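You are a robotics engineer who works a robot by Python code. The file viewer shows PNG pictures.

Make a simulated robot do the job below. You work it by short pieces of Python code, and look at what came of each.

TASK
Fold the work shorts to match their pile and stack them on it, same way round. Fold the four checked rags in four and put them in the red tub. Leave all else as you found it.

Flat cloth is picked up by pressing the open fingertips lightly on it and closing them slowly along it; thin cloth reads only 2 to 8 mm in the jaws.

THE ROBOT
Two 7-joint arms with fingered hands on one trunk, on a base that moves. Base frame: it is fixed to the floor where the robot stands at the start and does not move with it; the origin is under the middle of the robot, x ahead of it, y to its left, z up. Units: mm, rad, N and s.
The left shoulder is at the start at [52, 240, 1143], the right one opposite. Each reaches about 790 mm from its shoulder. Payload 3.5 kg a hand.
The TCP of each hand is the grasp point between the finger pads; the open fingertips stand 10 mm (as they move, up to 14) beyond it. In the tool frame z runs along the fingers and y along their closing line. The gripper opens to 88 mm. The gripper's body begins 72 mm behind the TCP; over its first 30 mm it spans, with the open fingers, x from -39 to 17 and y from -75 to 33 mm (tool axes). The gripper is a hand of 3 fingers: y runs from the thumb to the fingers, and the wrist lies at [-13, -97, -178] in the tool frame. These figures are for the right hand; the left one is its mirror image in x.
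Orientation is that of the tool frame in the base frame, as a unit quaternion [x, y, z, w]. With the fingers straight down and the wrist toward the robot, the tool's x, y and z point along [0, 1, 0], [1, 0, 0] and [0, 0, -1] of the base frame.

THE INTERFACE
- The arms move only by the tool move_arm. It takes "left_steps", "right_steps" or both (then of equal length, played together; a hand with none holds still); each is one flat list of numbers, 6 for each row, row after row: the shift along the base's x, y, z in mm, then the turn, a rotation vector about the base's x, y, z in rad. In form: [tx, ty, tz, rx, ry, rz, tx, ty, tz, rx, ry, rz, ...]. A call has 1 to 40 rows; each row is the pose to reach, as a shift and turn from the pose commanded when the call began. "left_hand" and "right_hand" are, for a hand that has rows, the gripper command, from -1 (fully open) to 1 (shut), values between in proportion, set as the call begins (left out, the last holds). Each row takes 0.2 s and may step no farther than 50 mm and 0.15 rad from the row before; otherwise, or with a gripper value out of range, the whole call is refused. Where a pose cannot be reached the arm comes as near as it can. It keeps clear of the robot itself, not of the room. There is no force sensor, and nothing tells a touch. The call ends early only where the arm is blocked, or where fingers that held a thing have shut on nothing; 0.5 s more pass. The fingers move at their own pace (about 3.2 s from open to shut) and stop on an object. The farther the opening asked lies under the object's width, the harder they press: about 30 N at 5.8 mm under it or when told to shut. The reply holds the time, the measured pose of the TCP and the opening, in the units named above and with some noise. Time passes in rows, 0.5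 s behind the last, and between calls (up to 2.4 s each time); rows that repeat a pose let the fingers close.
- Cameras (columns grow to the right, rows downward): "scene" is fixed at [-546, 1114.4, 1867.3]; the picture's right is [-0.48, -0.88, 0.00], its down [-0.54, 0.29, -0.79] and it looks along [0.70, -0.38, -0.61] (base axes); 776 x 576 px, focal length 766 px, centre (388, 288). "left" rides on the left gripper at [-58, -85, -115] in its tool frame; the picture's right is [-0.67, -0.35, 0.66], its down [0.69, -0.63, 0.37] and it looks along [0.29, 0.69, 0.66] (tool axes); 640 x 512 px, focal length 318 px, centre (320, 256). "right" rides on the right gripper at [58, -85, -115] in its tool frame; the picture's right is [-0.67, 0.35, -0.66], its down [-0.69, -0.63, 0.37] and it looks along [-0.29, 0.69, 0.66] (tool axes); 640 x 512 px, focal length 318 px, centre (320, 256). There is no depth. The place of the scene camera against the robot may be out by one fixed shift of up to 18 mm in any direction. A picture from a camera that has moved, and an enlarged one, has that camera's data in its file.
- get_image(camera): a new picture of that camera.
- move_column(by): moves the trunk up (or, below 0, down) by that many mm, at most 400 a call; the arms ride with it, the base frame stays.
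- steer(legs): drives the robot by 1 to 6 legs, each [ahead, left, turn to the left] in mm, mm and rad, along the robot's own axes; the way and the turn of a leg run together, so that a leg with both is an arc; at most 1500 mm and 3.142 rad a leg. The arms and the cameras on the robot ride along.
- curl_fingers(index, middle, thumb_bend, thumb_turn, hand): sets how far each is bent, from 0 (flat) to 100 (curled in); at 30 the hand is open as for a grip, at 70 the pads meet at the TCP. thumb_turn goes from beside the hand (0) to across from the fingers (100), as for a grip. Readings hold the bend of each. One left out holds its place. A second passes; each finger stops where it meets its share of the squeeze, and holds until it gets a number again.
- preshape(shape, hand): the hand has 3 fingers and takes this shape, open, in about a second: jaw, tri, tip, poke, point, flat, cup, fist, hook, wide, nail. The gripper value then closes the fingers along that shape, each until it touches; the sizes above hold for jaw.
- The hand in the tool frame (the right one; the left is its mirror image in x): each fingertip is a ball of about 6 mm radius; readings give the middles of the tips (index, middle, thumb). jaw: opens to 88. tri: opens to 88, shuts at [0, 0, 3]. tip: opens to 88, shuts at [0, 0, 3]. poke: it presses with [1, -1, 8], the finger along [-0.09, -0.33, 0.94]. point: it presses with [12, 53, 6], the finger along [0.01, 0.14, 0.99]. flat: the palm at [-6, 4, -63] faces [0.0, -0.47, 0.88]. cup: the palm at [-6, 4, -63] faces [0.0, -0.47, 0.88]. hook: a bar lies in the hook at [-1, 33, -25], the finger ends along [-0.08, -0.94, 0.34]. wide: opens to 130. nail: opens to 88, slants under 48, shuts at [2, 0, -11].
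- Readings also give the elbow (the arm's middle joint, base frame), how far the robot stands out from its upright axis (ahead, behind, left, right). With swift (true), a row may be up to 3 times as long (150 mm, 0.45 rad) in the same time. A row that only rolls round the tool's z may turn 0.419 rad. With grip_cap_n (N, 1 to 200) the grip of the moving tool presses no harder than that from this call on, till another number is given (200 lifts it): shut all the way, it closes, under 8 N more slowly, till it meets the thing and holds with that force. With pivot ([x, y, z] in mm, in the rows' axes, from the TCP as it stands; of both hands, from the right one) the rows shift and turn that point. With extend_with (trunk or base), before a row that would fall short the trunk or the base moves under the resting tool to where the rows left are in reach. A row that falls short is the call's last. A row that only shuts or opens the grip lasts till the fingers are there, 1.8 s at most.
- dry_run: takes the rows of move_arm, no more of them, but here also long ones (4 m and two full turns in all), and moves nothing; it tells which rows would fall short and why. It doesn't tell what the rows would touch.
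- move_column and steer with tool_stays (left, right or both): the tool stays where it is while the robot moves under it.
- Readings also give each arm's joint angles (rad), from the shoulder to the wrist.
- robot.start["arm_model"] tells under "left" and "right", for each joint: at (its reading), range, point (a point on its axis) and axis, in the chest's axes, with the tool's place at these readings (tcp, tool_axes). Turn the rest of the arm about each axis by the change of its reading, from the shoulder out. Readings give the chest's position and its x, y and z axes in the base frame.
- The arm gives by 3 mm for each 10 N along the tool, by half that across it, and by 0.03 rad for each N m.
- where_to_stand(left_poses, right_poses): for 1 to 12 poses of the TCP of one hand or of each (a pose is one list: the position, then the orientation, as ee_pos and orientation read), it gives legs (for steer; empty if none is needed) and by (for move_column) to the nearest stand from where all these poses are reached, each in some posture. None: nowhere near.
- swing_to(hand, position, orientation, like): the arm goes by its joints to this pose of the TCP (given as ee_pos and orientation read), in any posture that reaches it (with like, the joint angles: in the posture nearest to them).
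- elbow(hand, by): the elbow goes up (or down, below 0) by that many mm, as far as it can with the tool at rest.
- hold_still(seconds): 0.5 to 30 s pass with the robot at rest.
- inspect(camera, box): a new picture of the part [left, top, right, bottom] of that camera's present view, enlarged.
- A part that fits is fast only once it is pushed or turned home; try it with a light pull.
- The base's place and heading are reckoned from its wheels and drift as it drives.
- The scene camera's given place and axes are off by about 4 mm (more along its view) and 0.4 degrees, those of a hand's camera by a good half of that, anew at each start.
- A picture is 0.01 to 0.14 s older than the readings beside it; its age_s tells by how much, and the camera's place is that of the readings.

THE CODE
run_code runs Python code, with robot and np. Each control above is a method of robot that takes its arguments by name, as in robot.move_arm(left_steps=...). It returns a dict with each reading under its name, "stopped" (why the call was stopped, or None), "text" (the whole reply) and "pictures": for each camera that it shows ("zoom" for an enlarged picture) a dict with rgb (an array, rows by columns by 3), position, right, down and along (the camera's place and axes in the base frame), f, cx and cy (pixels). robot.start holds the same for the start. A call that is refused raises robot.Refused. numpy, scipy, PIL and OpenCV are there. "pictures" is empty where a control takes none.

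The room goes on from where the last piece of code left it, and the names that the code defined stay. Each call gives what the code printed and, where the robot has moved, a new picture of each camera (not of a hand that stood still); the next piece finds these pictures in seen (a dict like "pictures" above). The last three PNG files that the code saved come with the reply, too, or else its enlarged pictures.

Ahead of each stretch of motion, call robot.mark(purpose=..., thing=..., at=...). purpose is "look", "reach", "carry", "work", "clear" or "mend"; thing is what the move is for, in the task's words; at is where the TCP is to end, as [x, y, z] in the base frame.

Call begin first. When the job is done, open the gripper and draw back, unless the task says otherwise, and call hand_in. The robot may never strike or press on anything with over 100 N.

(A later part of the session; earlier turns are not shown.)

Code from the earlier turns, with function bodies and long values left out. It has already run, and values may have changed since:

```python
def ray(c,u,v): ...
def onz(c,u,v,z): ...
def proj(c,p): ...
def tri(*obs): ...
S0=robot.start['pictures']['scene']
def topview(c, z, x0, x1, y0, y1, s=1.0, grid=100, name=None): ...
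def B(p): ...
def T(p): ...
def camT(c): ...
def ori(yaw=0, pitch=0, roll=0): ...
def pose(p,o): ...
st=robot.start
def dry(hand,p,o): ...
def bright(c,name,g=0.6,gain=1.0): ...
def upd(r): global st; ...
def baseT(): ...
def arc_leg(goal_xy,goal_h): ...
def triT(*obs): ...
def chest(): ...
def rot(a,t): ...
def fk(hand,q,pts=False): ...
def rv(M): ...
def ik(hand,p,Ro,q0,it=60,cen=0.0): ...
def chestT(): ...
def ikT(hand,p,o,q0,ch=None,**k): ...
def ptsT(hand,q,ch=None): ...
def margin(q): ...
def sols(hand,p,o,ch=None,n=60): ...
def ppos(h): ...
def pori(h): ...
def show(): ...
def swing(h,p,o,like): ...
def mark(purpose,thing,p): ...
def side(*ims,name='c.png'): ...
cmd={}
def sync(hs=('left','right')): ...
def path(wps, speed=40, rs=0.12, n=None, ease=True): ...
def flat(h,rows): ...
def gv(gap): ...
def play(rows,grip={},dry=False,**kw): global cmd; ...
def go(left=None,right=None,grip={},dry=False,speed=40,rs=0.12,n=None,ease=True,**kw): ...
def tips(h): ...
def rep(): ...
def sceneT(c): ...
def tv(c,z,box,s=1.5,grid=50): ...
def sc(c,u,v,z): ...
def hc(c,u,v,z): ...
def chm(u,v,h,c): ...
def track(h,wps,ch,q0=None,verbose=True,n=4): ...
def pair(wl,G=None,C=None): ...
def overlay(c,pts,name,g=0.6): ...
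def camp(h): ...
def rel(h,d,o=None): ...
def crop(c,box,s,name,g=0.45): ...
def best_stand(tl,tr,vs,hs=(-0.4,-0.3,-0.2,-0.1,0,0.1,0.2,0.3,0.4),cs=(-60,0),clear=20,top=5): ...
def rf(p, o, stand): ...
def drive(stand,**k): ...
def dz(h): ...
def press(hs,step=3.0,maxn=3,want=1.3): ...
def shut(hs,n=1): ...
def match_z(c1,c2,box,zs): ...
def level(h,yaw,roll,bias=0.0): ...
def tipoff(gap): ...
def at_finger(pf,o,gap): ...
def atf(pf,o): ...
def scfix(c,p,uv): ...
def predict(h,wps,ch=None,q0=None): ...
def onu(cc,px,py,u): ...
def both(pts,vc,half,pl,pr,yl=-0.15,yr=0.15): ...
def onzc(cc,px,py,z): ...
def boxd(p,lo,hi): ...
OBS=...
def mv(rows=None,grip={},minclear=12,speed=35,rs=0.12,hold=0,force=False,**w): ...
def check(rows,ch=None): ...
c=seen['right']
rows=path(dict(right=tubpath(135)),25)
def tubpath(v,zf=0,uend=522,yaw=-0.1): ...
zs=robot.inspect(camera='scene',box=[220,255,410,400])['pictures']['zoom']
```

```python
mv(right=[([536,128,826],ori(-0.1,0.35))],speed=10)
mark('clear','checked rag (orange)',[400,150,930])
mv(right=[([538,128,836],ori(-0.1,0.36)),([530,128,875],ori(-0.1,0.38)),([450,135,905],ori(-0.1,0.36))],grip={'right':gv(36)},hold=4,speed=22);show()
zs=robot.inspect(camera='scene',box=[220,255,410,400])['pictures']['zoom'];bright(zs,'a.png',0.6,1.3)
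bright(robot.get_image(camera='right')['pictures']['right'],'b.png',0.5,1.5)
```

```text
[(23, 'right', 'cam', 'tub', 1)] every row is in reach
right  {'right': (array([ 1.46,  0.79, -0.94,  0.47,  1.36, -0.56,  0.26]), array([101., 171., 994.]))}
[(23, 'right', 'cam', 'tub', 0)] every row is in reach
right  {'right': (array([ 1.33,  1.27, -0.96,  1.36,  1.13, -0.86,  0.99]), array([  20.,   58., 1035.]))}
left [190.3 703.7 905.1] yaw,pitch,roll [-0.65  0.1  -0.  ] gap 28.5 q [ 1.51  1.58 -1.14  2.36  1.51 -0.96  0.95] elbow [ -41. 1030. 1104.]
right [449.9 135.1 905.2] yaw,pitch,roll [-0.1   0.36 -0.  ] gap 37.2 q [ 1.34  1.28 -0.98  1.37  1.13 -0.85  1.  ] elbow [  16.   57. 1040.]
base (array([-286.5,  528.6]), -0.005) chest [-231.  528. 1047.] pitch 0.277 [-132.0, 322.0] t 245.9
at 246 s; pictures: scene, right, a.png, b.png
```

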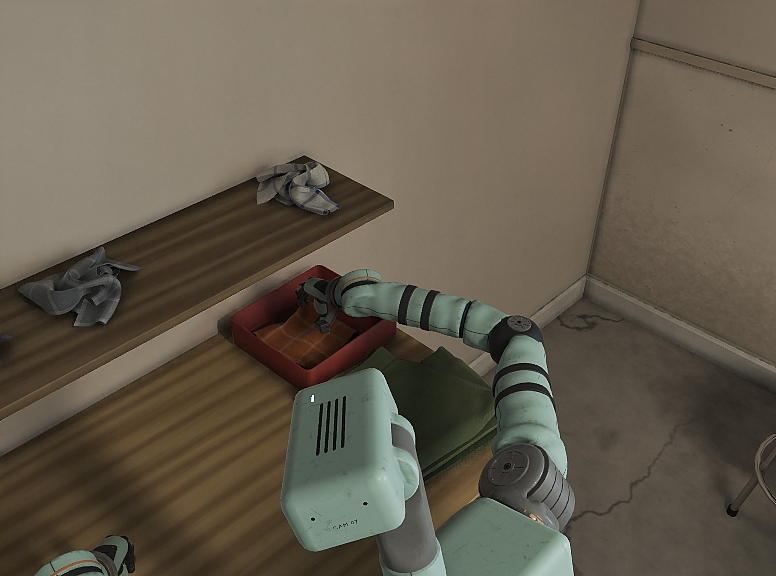

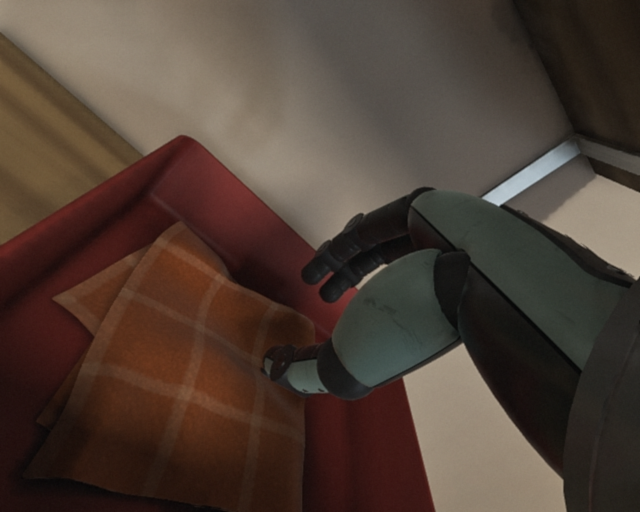

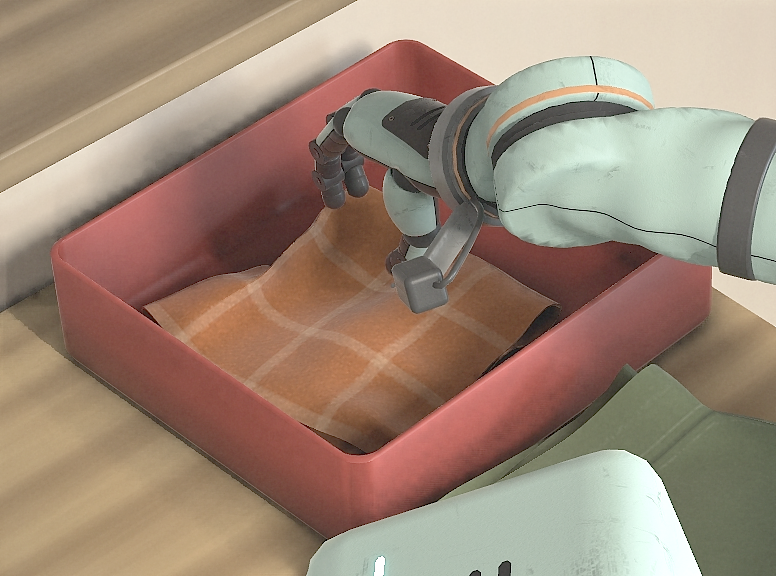

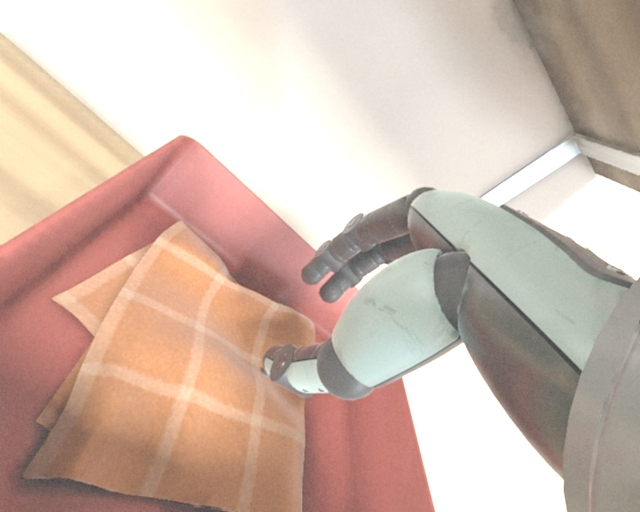

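```python
P17=dict(seen)
zr=robot.inspect(camera='right',box=[0,190,360,512])['pictures']['zoom'];bright(zr,'b.png',0.5,1.6)
zs=robot.inspect(camera='scene',box=[240,290,370,386])['pictures']['zoom'];bright(zs,'c.png',0.5,1.5)
side(tv(P17['right'],810,(340,620,-20,260),2),tv(zs,815,(340,620,-20,260),2),name='a.png')
```

```text
at 246 s; pictures: b.png, c.png, a.png
```

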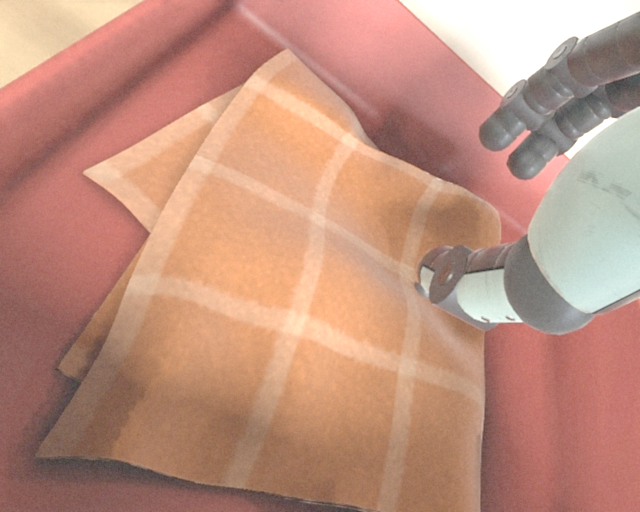

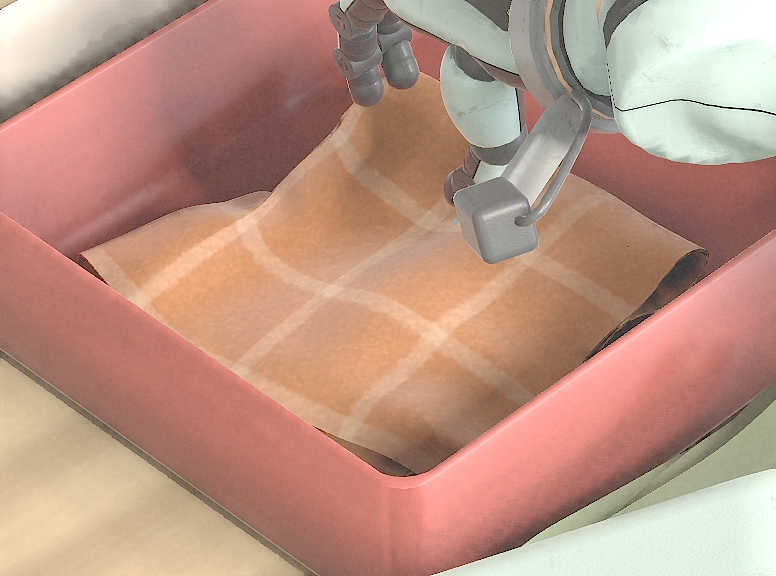

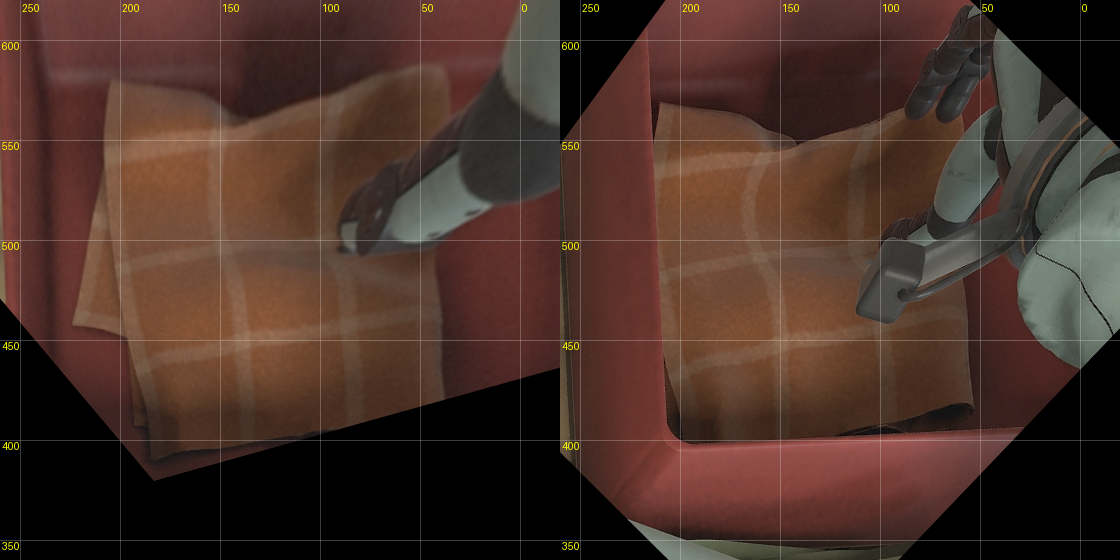

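```python
mark('mend','checked rag (orange)',[530,130,815])
drive((-272,300,0.3),tool_stays='right');show()
oR=ori(-0.05,-0.06)
rows=path(dict(right=[([500,132,872],ori(-0.05,0.12)),([526,132,845],oR),([526,132,814],oR)]),20);print(check(rows));play(rows,dry=True)
```

```text
left [130.4 616.9 904.7] yaw,pitch,roll [-0.34  0.1  -0.  ] gap 28.5 q [ 1.51  1.58 -1.14  2.36  1.51 -0.96  0.95] elbow [-190.  857. 1104.]
right [451.3 143.2 905.1] yaw,pitch,roll [-0.1   0.36  0.  ] gap 37.2 q [ 1.25  1.45 -0.95  1.91  1.   -1.41  1.8 ] elbow [ 129.  -92. 1055.]
base (array([-272. ,  302.8]), 0.306) chest [-218.  322. 1047.] pitch 0.278 [-132.0, 322.0] t 251.2
([(8, 'right', 'wrist', 'shelf', 2)], {'right': (array([ 1.37,  1.1 , -1.02,  1.1 ,  1.44, -1.25,  1.09]), array([ 185.,   -9., 1014.]))})
DRY every row is in reach
right
at 251 s; pictures: scene, right, left
```

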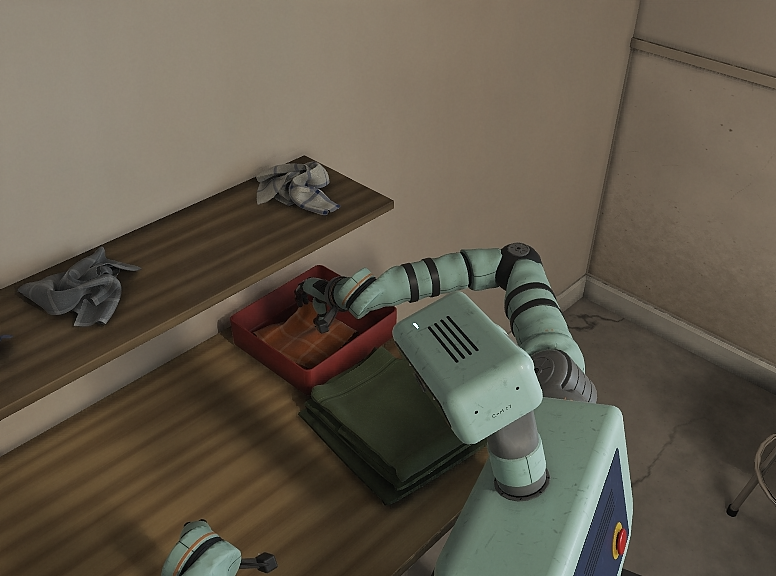

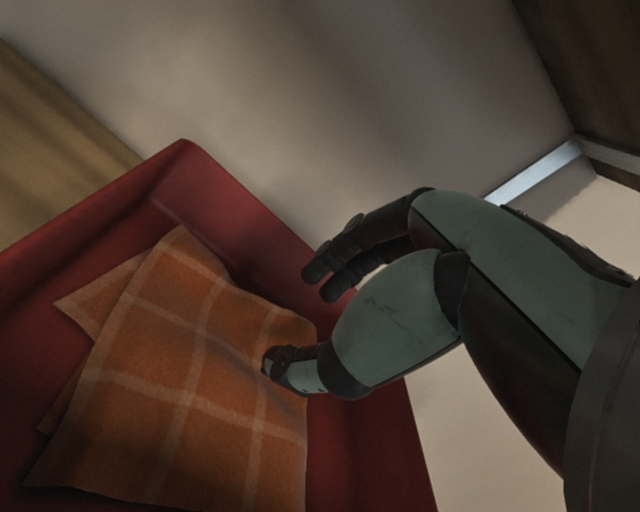

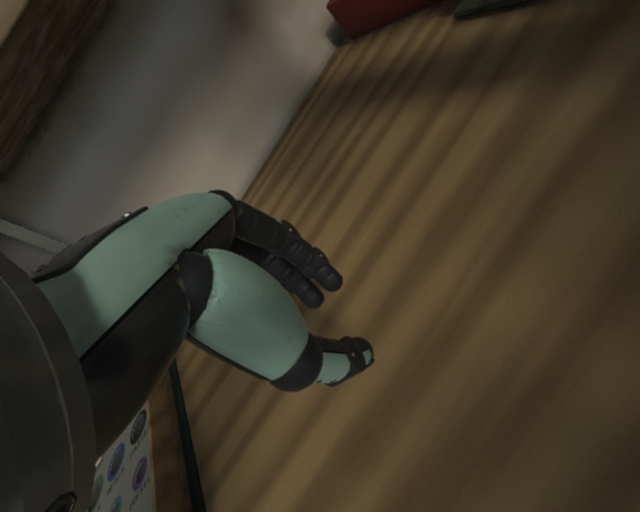

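```python
P18=dict(seen);print(triT((P18['right'],232,277),(seen['scene'],286,322)))
oR=ori(-0.05,-0.03)
mv(right=[([485,140,868],ori(-0.05,0.25)),([524,138,848],oR)],speed=20)
c=robot.get_image(camera='right')['pictures']['right'];bright(c,'b.png',0.5,1.6)
tv(c,815,(420,620,20,260),3,grid=20).save('a.png')
```

```text
(array([605.8, 140.5, 777.5]), [1.7, 1.7])
[(16, 'right', 'wrist', 'shelf', 5)] every row is in reach
right  {'right': (array([ 1.41,  1.14, -1.02,  1.17,  1.45, -1.31,  1.15]), array([ 184.,  -15., 1029.]))}
at 253 s; pictures: scene, right, b.png, a.png
```

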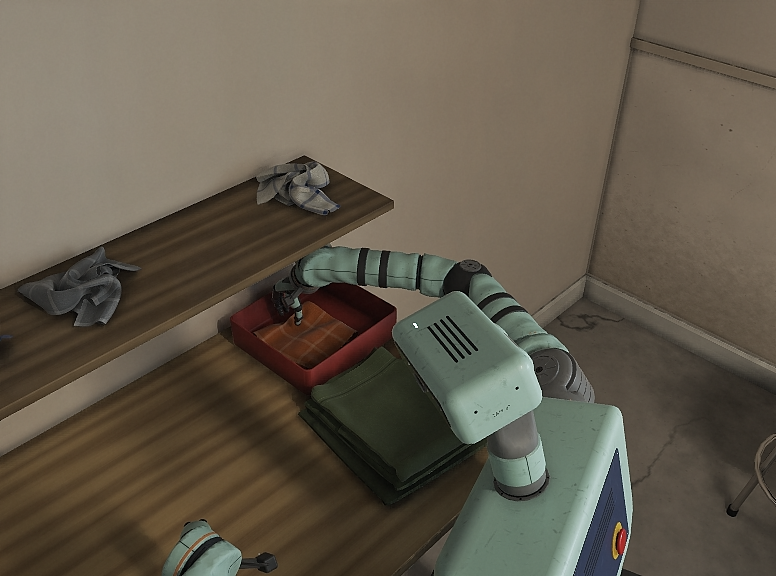

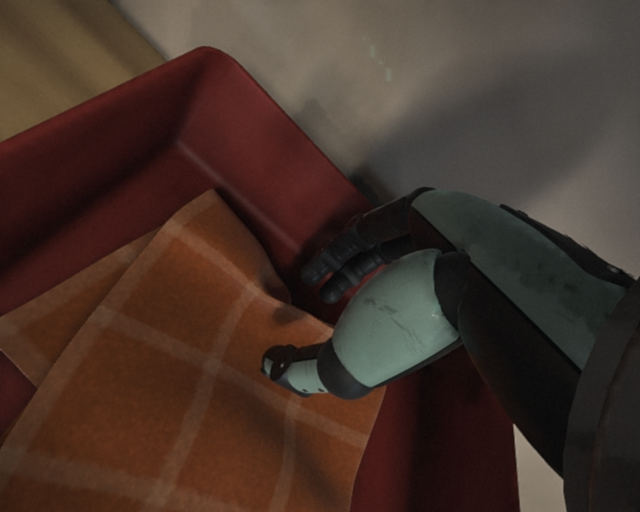

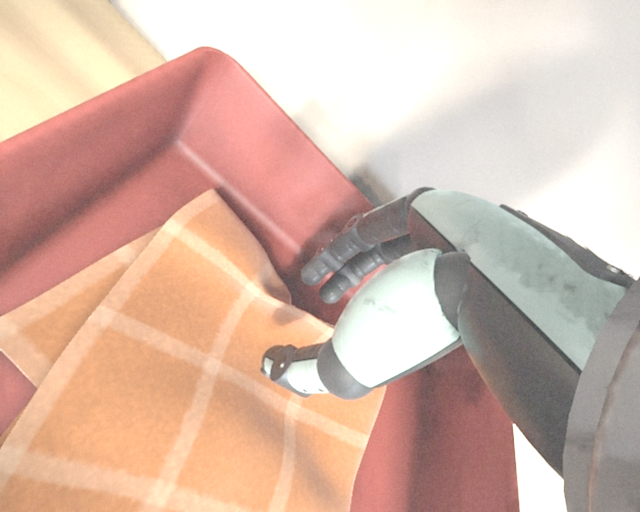

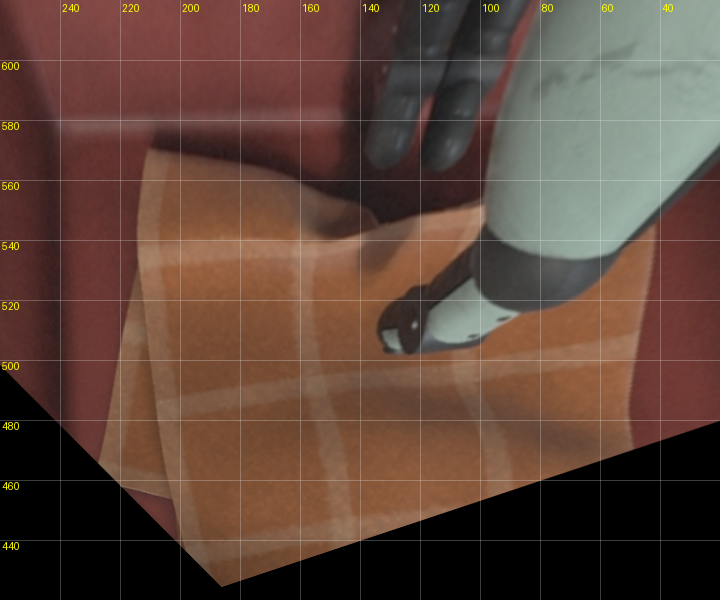

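```python
oR=ori(0.05,-0.03)
mv(right=[([533,127,835],oR),([533,127,813],oR)],speed=14);rep();print(tips('right').round(1))
if press(['right'],step=2.5,maxn=2,want=1.0):
    shut(['right']);rep();print(st['right_fingertips'])
zr=robot.inspect(camera='right',box=[160,220,400,440])['pictures']['zoom'];bright(zr,'b.png',0.5,1.6)
```

```text
[(20, 'right', 'wrist', 'shelf', 0)] every row is in reach
right  {'right': (array([ 1.34,  1.11, -0.98,  1.07,  1.44, -1.17,  0.92]), array([ 183.,  -13., 1009.]))}
left cmd z 904.7 dev [-1.1  0.   0.6] gap 28.5 [57.0, 57.0, 57.0, 100.0] tips z [904.3 904.6 900.8] rot [-1. -3.  0.]
right cmd z 813.0 dev [-0.3  0.1  2.3] gap 37.2 [54.0, 54.0, 53.0, 100.0] tips z [812.1 811.9 813.9] rot [ 5.  1. -5.]
[[556.2 133.5 812.1]
 [556.9 119.  811.9]
 [508.4 126.3 813.9]]
dev right [0.4 0.7 3.1]
left cmd z 904.7 dev [-0.8  0.1  0.4] gap 28.5 [57.0, 57.0, 57.0, 100.0] tips z [904.1 904.4 900.6] rot [-1. -3.  0.]
right cmd z 813.0 dev [0.4 0.7 3.1] gap 0.0 [70.0, 71.0, 66.0, 100.0] tips z [813.2 811.9 812.8] rot [ 5. -2. -5.]
[[4.5, 2.8, 2.8], [-9.6, 0.9, 4.1], [-0.1, -11.3, 3.6]]
at 257 s; pictures: scene, right, b.png
```

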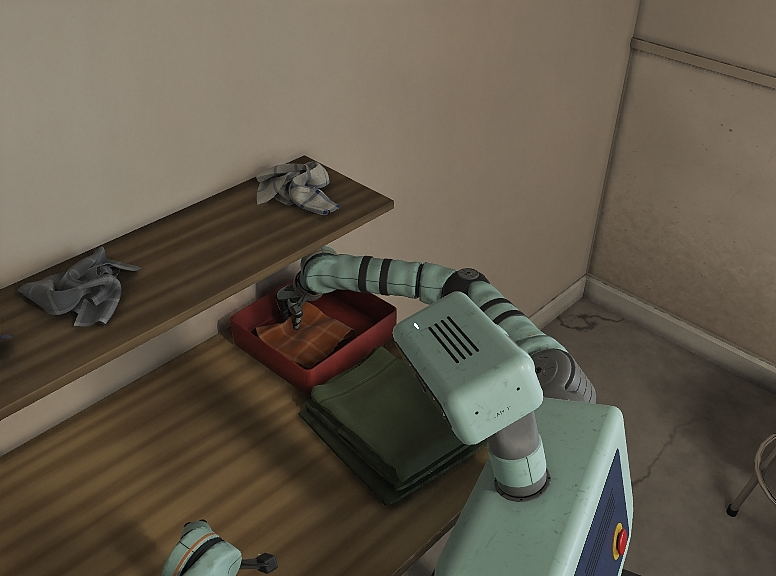

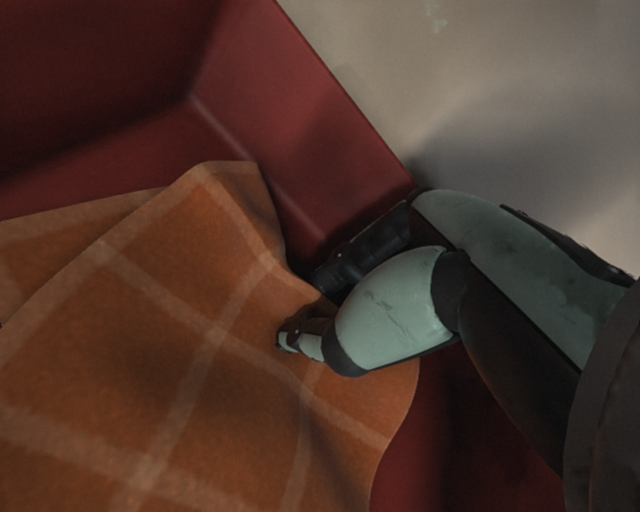

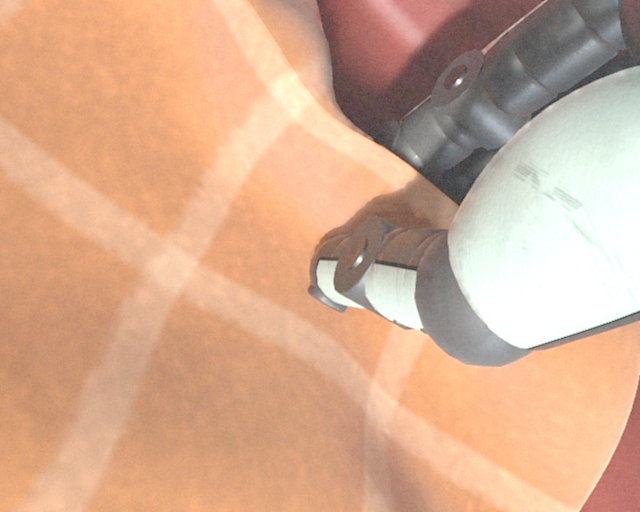

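```python
rep()
print(cmd)
print(list(seen.keys()))
```

```text
left cmd z 904.7 dev [-0.8  0.1  0.4] gap 28.5 [57.0, 57.0, 57.0, 100.0] tips z [904.1 904.4 900.6] rot [-1. -3.  0.]
right cmd z 813.0 dev [0.4 0.7 3.1] gap 0.0 [70.0, 71.0, 66.0, 100.0] tips z [813.2 811.9 812.8] rot [ 5. -2. -5.]
{'left': (array([130.43, 616.86, 904.7 ]), Rotation.from_matrix(array([[ 0.34,  0.94,  0.09],
                            [ 0.94, -0.33, -0.03],
                            [-0.  ,  0.1 , -1.  ]]))), 'right': (array([533., 127., 813.]), Rotation.from_matrix(array([[-0.05,  1.  , -0.03],
                            [ 1.  ,  0.05, -0.  ],
                            [ 0.  , -0.03, -1.  ]])))}
['scene', 'right', 'left']
at 257 s; pictures: none, as the robot has not moved
```

```python
from PIL import Image
a=robot.get_image(camera='right')['pictures']['right']; b=robot.get_image(camera='scene')['pictures']['scene']
Image.fromarray(a['rgb']).save('a.png');Image.fromarray(b['rgb']).save('b.png')
print(OBS)
```

```text
{'table': ([-20, -20, 760], [640, 1800, 802]), 'pile': ([30, -20, 800], [340, 320, 858]), 'tub': ([350, 0, 800], [610, 255, 862]), 'shelf': ([375, -15, 1100], [640, 856, 1121]), 'bottles': ([25, 870, 800], [175, 1230, 872]), 'case': ([205, 865, 800], [560, 1250, 855]), 'lid': ([535, 865, 800], [640, 1250, 1160]), 'wall': ([635, -500, 0], [700, 2000, 2500])}
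at 257 s; pictures: a.png, b.png
```

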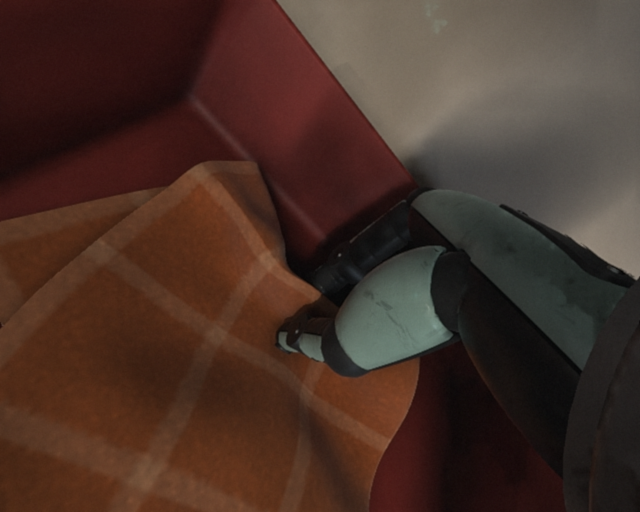

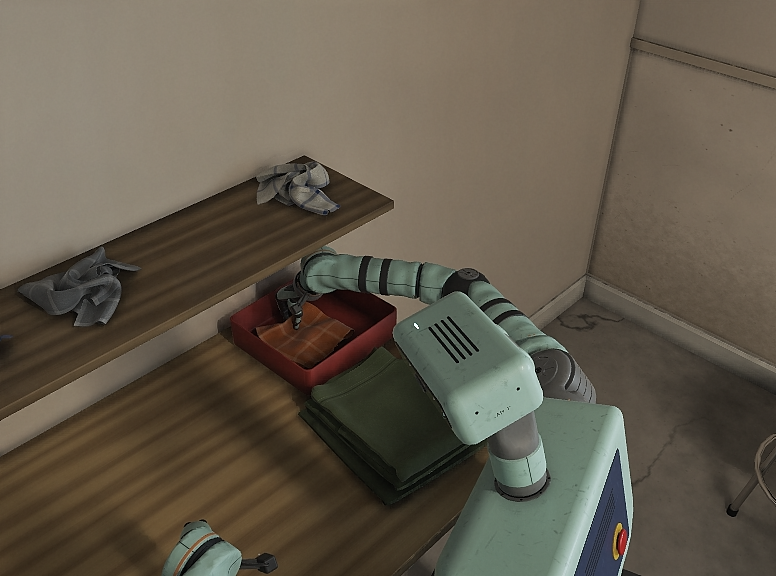

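```python
mark('mend','orange checked rag',[392,127,965])
ok=mv(right=[([490,127,868],ori(0.03,0.1)),([430,127,925],ori(0.0,0.15)),([392,127,968],ori(0,0.15))],speed=28)
rep();print(st['right_fingertips'])
z=robot.inspect(camera='scene',box=[220,230,420,400])['pictures']['zoom'];bright(z,'a.png',0.7)
```

```text
[(-3, 'right', 'wrist', 'shelf', 4)] every row is in reach
right  {'right': (array([ 1.37,  1.64, -0.88,  1.98,  1.52, -1.48,  1.56]), array([ 100., -116., 1103.]))}
NOT MOVED
left cmd z 904.7 dev [-0.8  0.1  0.4] gap 28.5 [57.0, 57.0, 57.0, 100.0] tips z [904.1 904.4 900.6] rot [-1. -3.  0.]
right cmd z 813.0 dev [0.4 0.7 3.1] gap 0.0 [70.0, 71.0, 66.0, 100.0] tips z [813.2 811.9 812.8] rot [ 5. -2. -5.]
[[4.5, 2.8, 2.8], [-9.6, 0.9, 4.1], [-0.1, -11.3, 3.6]]
at 257 s; pictures: scene, a.png
```

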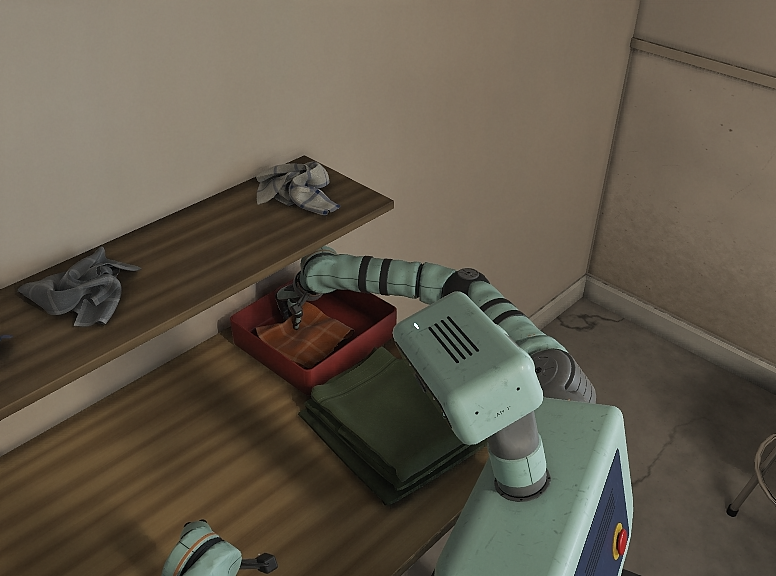

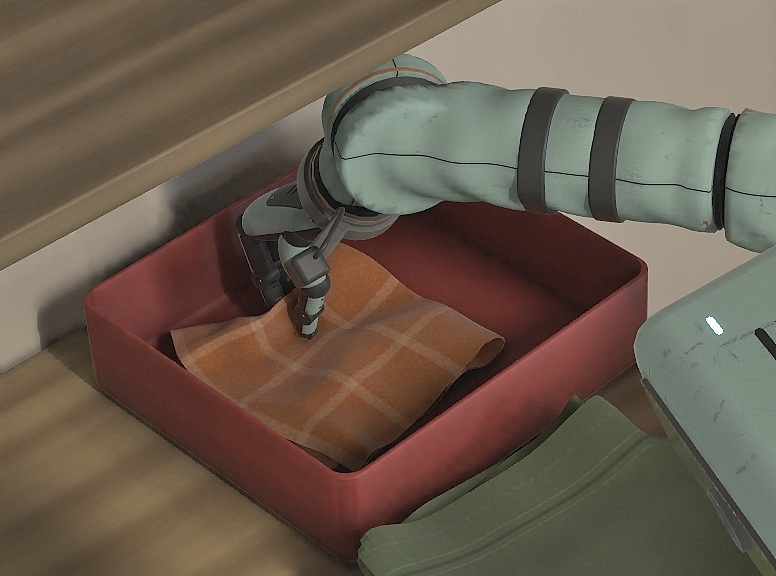

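```python
ok=mv(right=[([485,127,858],ori(0.03,0.16)),([425,127,912],ori(0.0,0.22)),([385,127,968],ori(0,0.2))],speed=28)
rep();print(st['right_fingertips'])
z=robot.inspect(camera='scene',box=[220,230,420,400])['pictures']['zoom'];bright(z,'a.png',0.7)
```

```text
[(15, 'right', 'back', 'shelf', 8)] every row is in reach
right  {'right': (array([ 1.33,  1.67, -0.86,  2.05,  1.45, -1.45,  1.61]), array([  92., -121., 1105.]))}
left cmd z 904.7 dev [-0.2 -0.3  0.3] gap 28.5 [57.0, 57.0, 57.0, 100.0] tips z [903.9 904.3 900.6] rot [0. 0. 0.]
right cmd z 968.0 dev [-0.7 -0.2  0.7] gap 0.0 [70.0, 71.0, 67.0, 100.0] tips z [966.5 964.6 962.9] rot [-0. -0. -2.]
[[4.5, 2.8, 2.8], [-9.5, 1.9, 4.6], [-0.1, -11.3, 3.6]]
at 260 s; pictures: scene, right, a.png
```

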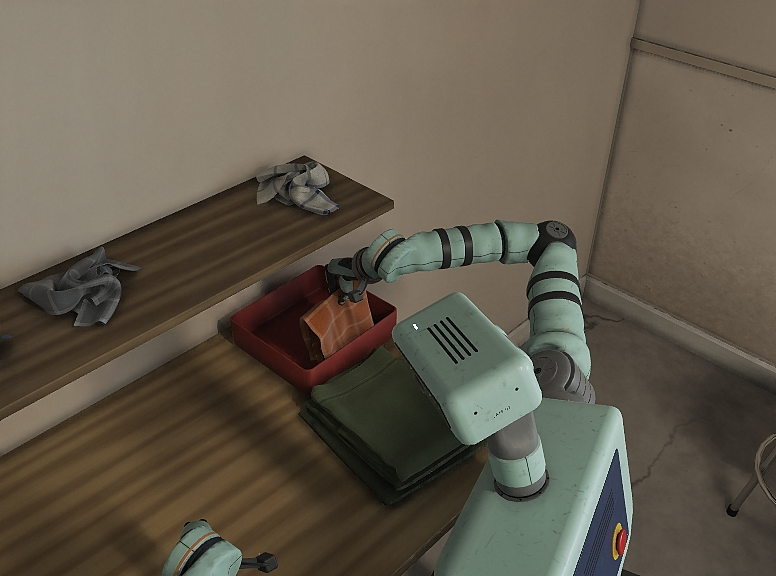

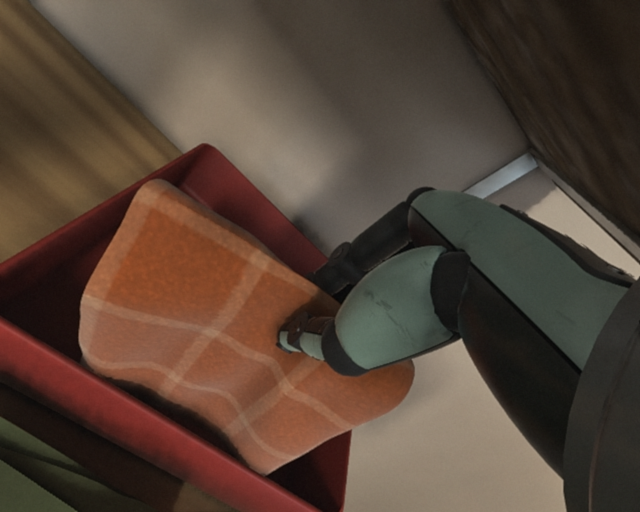

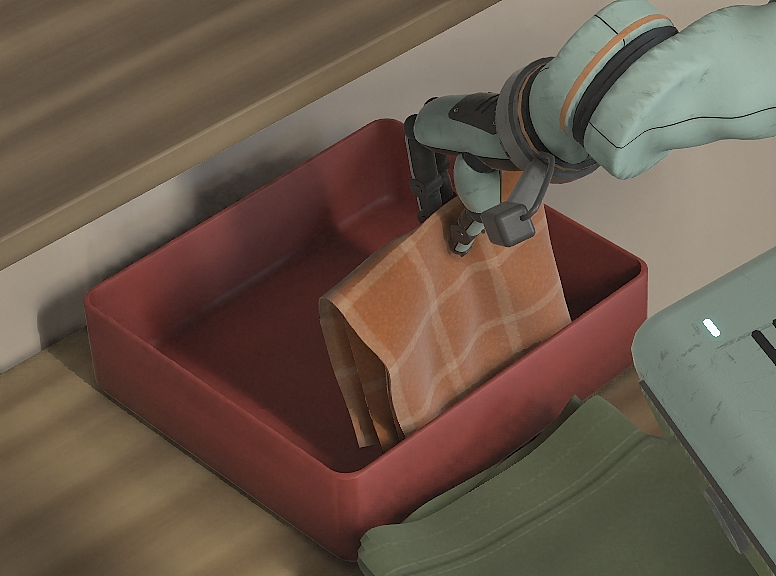

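```python
mark('mend','orange checked rag',[555,127,824])
ok=mv(right=[([400,127,940],ori(0,0.2)),([450,127,900],ori(0.0,0.22)),([505,127,857],ori(0,0.2)),([540,127,831],ori(0,0.16)),([555,127,824],ori(0,0.14))],speed=26)
rep();print(st['right_fingertips'])
z=robot.inspect(camera='scene',box=[220,230,420,400])['pictures']['zoom'];bright(z,'a.png',0.7)
```

```text
[(7, 'right', 'knuckle', 'tub', 9)] every row is in reach
right  {'right': (array([ 1.33,  1.12, -0.99,  1.13,  1.21, -1.04,  1.07]), array([ 180.,  -19., 1007.]))}
NOT MOVED
left cmd z 904.7 dev [-0.2 -0.3  0.3] gap 28.5 [57.0, 57.0, 57.0, 100.0] tips z [903.9 904.3 900.6] rot [0. 0. 0.]
right cmd z 968.0 dev [-0.7 -0.2  0.7] gap 0.0 [70.0, 71.0, 67.0, 100.0] tips z [966.5 964.6 962.9] rot [-0. -0. -2.]
[[4.5, 2.8, 2.8], [-9.5, 1.9, 4.6], [-0.1, -11.3, 3.6]]
at 261 s; pictures: scene, a.png
```

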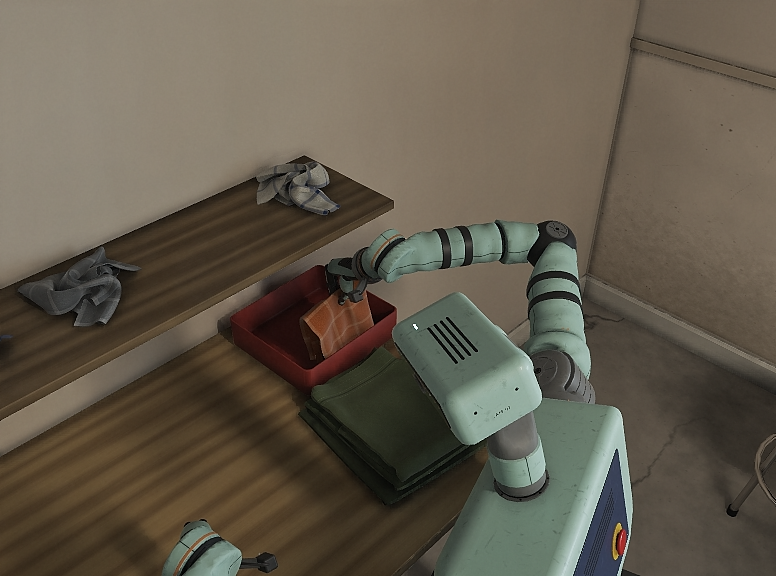

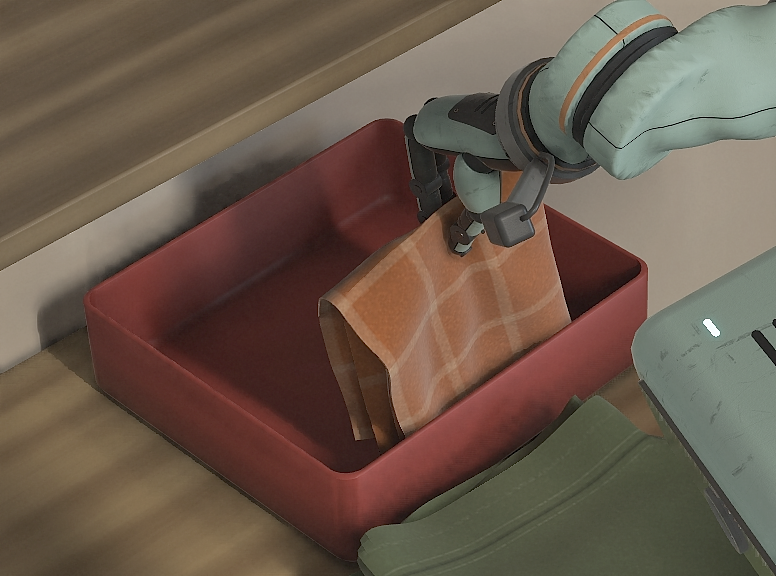

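```python
ok=mv(right=[([400,127,940],ori(0,0.2)),([450,127,900],ori(0.0,0.22)),([505,127,857],ori(0,0.2)),([540,127,831],ori(0,0.2)),([554,127,824],ori(0,0.2))],speed=26)
rep();print(st['right_fingertips'])
z=robot.inspect(camera='scene',box=[220,230,420,400])['pictures']['zoom'];bright(z,'a.png',0.7)
```

```text
[(18, 'right', 'wrist', 'shelf', 4)] every row is in reach
right  {'right': (array([ 1.3 ,  1.15, -0.99,  1.2 ,  1.11, -1.  ,  1.14]), array([ 175.,  -28., 1004.]))}
left cmd z 904.7 dev [-0.5 -0.4  0.6] gap 28.5 [57.0, 57.0, 57.0, 100.0] tips z [904.2 904.6 900.9] rot [0. 0. 0.]
right cmd z 824.0 dev [-0.5 -0.6  0.7] gap 0.0 [70.0, 70.0, 67.0, 100.0] tips z [822.5 820.6 818.9] rot [-0. -3. -2.]
[[4.5, 2.8, 2.8], [-9.5, 1.9, 4.6], [-0.1, -11.3, 3.6]]
at 263 s; pictures: scene, right, a.png
```

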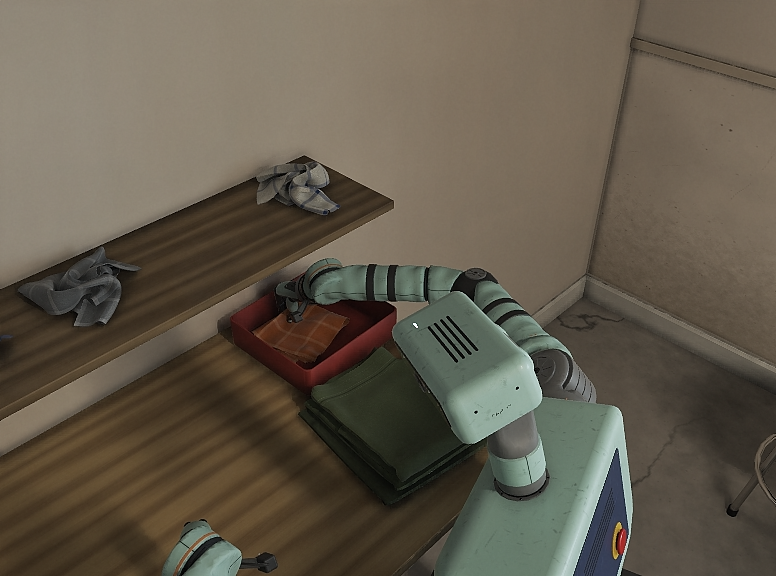

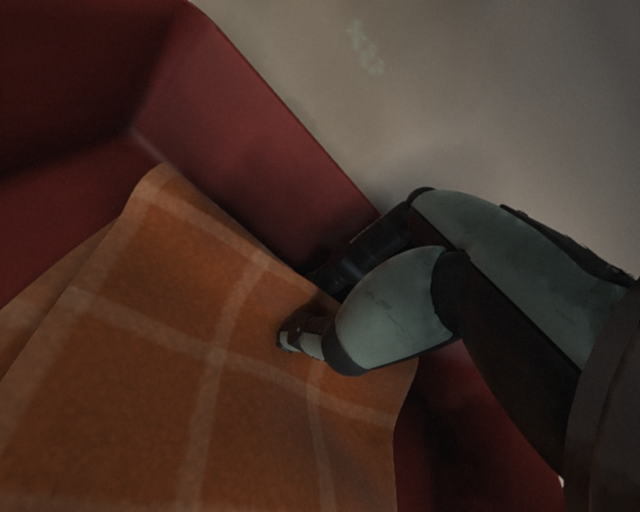

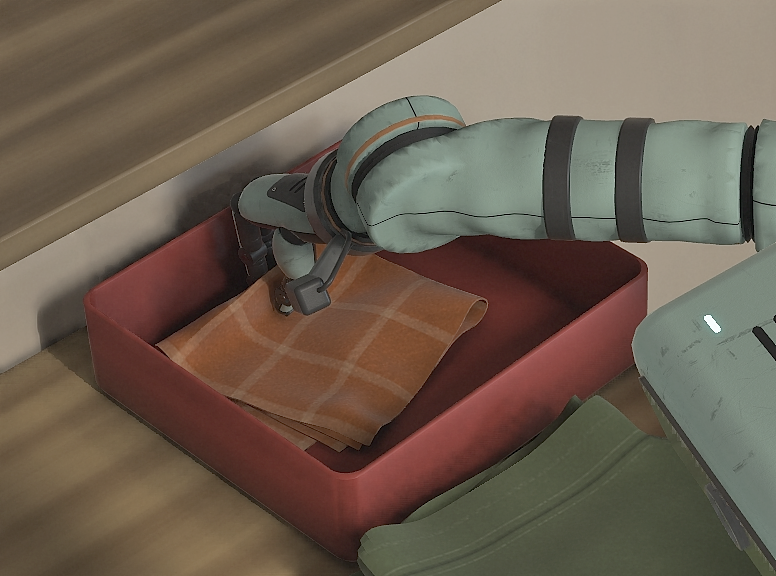

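```python
z=robot.inspect(camera='scene',box=[235,280,375,385])['pictures']['zoom'];bright(z,'a.png',0.7)
im=tv(z,815,(360,610,-20,260),2.5,50); im2=tv(seen['right'],815,(360,610,-20,260),2.5,50); side(im,im2,name='b.png')
```

```text
at 263 s; pictures: a.png, b.png
```

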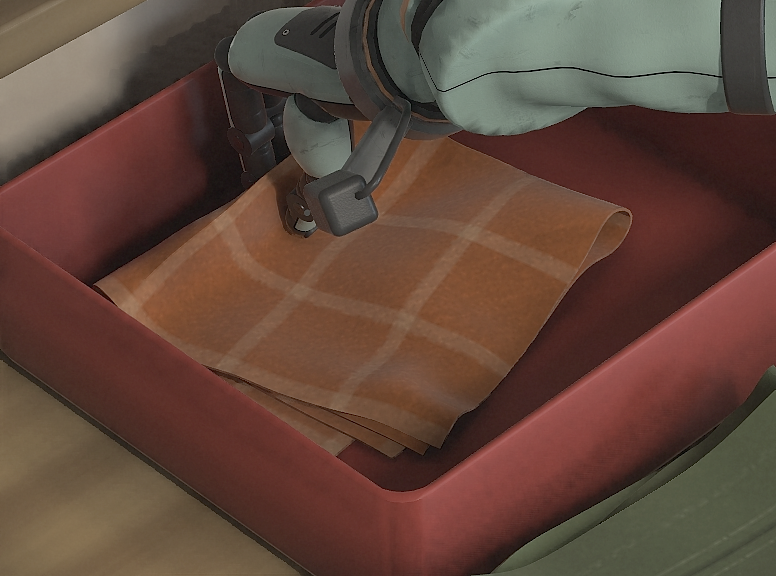

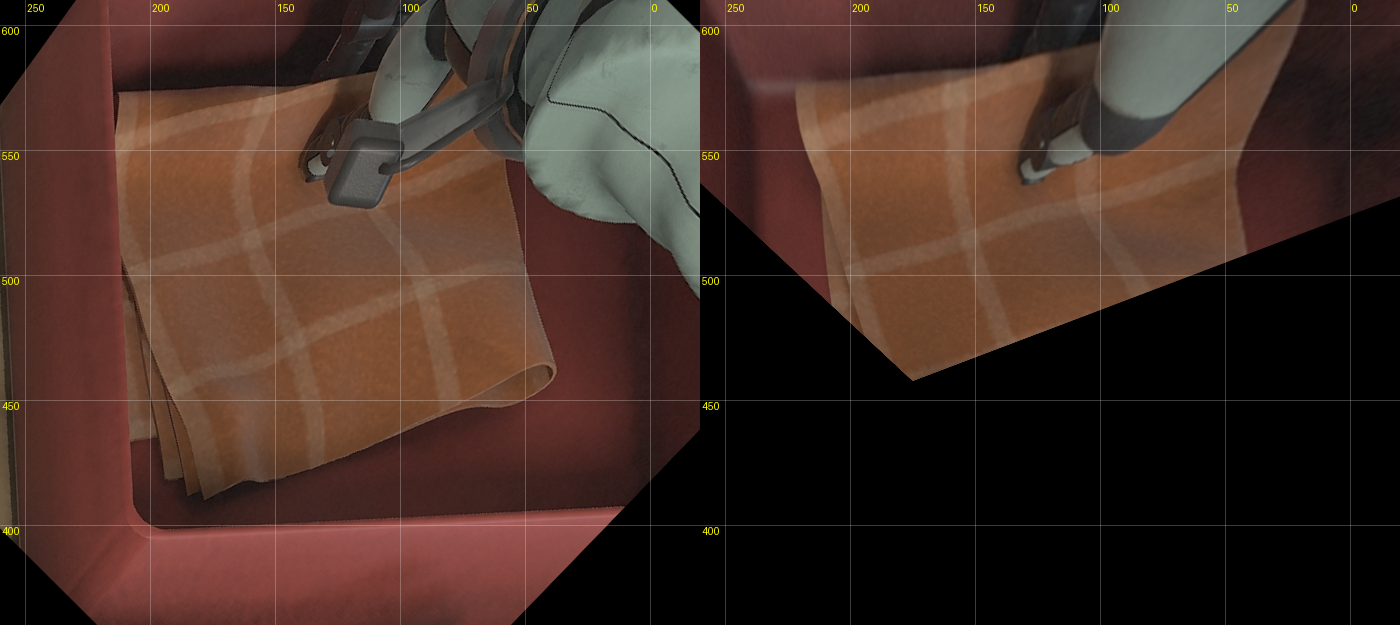

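```python
mark('clear','orange checked rag',[330,127,1010])
ok=mv(right=[([552,127,850],ori(0,0.22)),([500,127,872],ori(0.0,0.3)),([410,127,925],ori(0,0.4)),([330,127,1010],ori(0,0.4))],grip={'right':gv(34)},hold=4,speed=35)
rep()
z=robot.inspect(camera='scene',box=[220,260,400,395])['pictures']['zoom'];bright(z,'a.png',0.7)
zw=robot.inspect(camera='scene',box=[235,135,365,232])['pictures']['zoom'];bright(zw,'b.png',0.7)
```

```text
[(28, 'right', 'knuckle', 'shelf', 13)] every row is in reach
right  {'right': (array([ 1.29,  1.87, -0.76,  2.36,  1.34, -1.46,  1.84]), array([  44., -143., 1137.]))}
left cmd z 904.7 dev [-0.1 -0.3  0.1] gap 28.5 [57.0, 57.0, 57.0, 100.0] tips z [903.7 904.1 900.4] rot [0. 0. 0.]
right cmd z 1010.0 dev [-0.4  0.4  0.3] gap 33.9 [55.0, 54.0, 55.0, 100.0] tips z [1015.8 1016.2  998.4] rot [-0. -0.  2.]
at 267 s; pictures: scene, right, a.png, b.png
```

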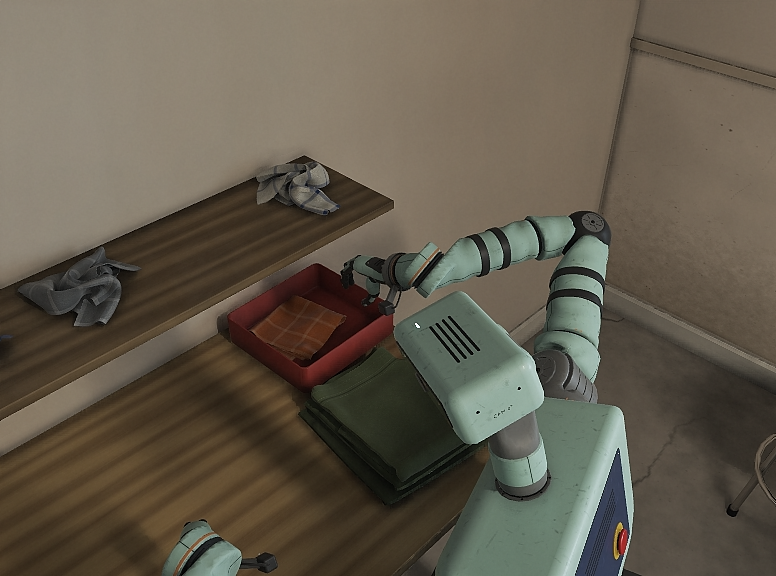

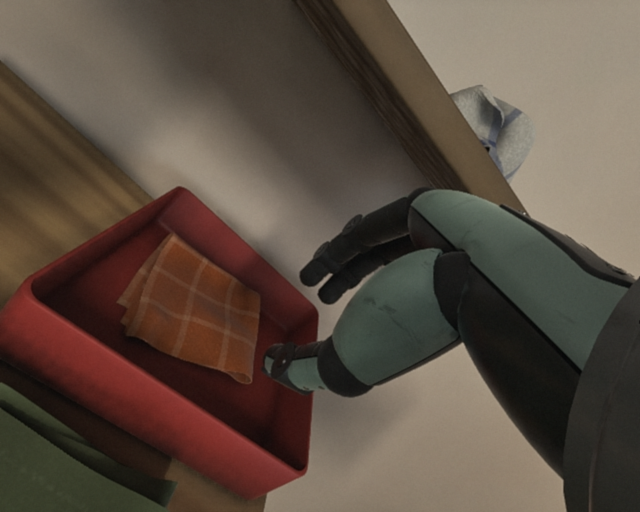

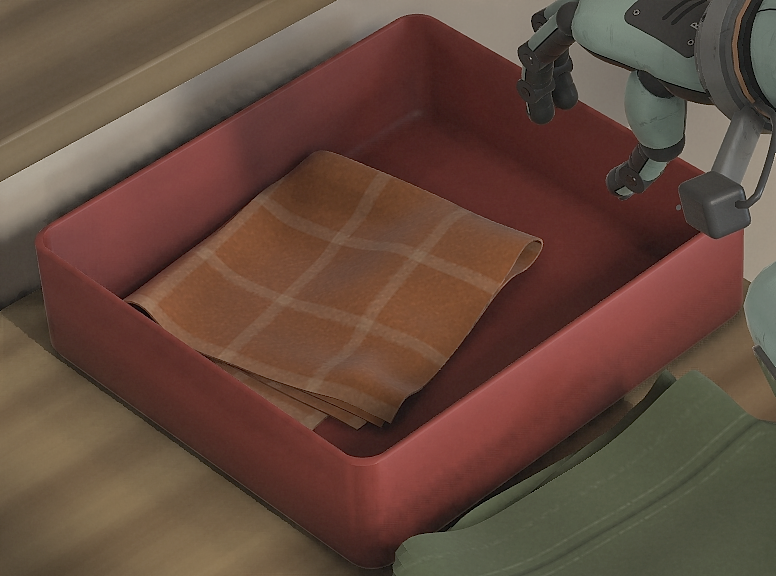

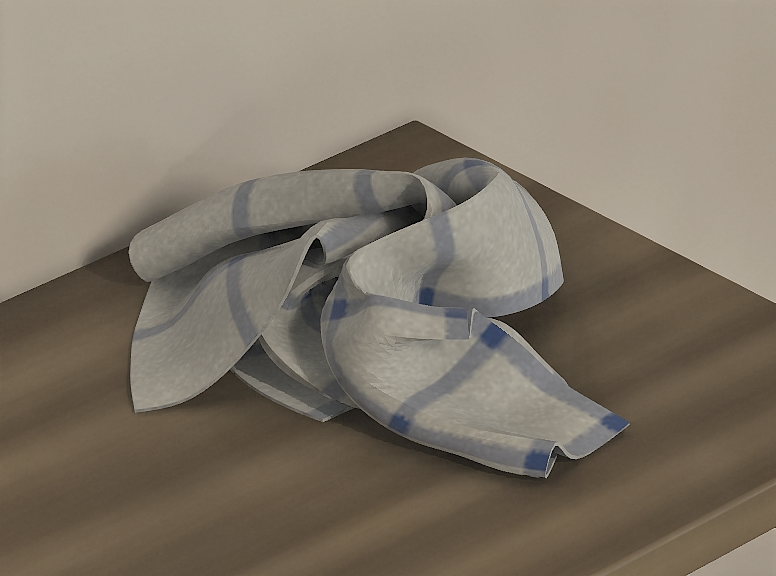

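```python
s=robot.get_image(camera='scene')['pictures']['scene']
side(tv(S0,861,(330,650,-50,290),2,50),tv(s,861,(330,650,-50,290),2,50),name='a.png')
tv(zw,1132,(370,640,-30,240),3,25).save('b.png')
for n_,p in dict(A=(628,425),pleat=(548,477),B=(325,420),C=(135,412),shelfcorner=(415,121)).items():print(n_,sc(zw,*p,1121),sc(zw,*p,1131))
print(baseT(),st['chest_position'] if 'chest_position' in st else [k for k in st if 'chest' in k])
```

```text
A [ 433.5   71.6 1121. ] [ 421.1   82.2 1131. ]
pleat [ 428.2  109.4 1121. ] [ 415.9  119.5 1131. ]
B [ 502.5  136.8 1121. ] [ 489.2  146.6 1131. ]
C [ 548.2  176.1 1121. ] [ 534.3  185.4 1131. ]
shelfcorner [ 635.2  -10.5 1121. ] [ 620.1    1.3 1131. ]
(array([-272.1,  302.9]), 0.306) ['chest position', 'chest axes']
at 267 s; pictures: a.png, b.png
```

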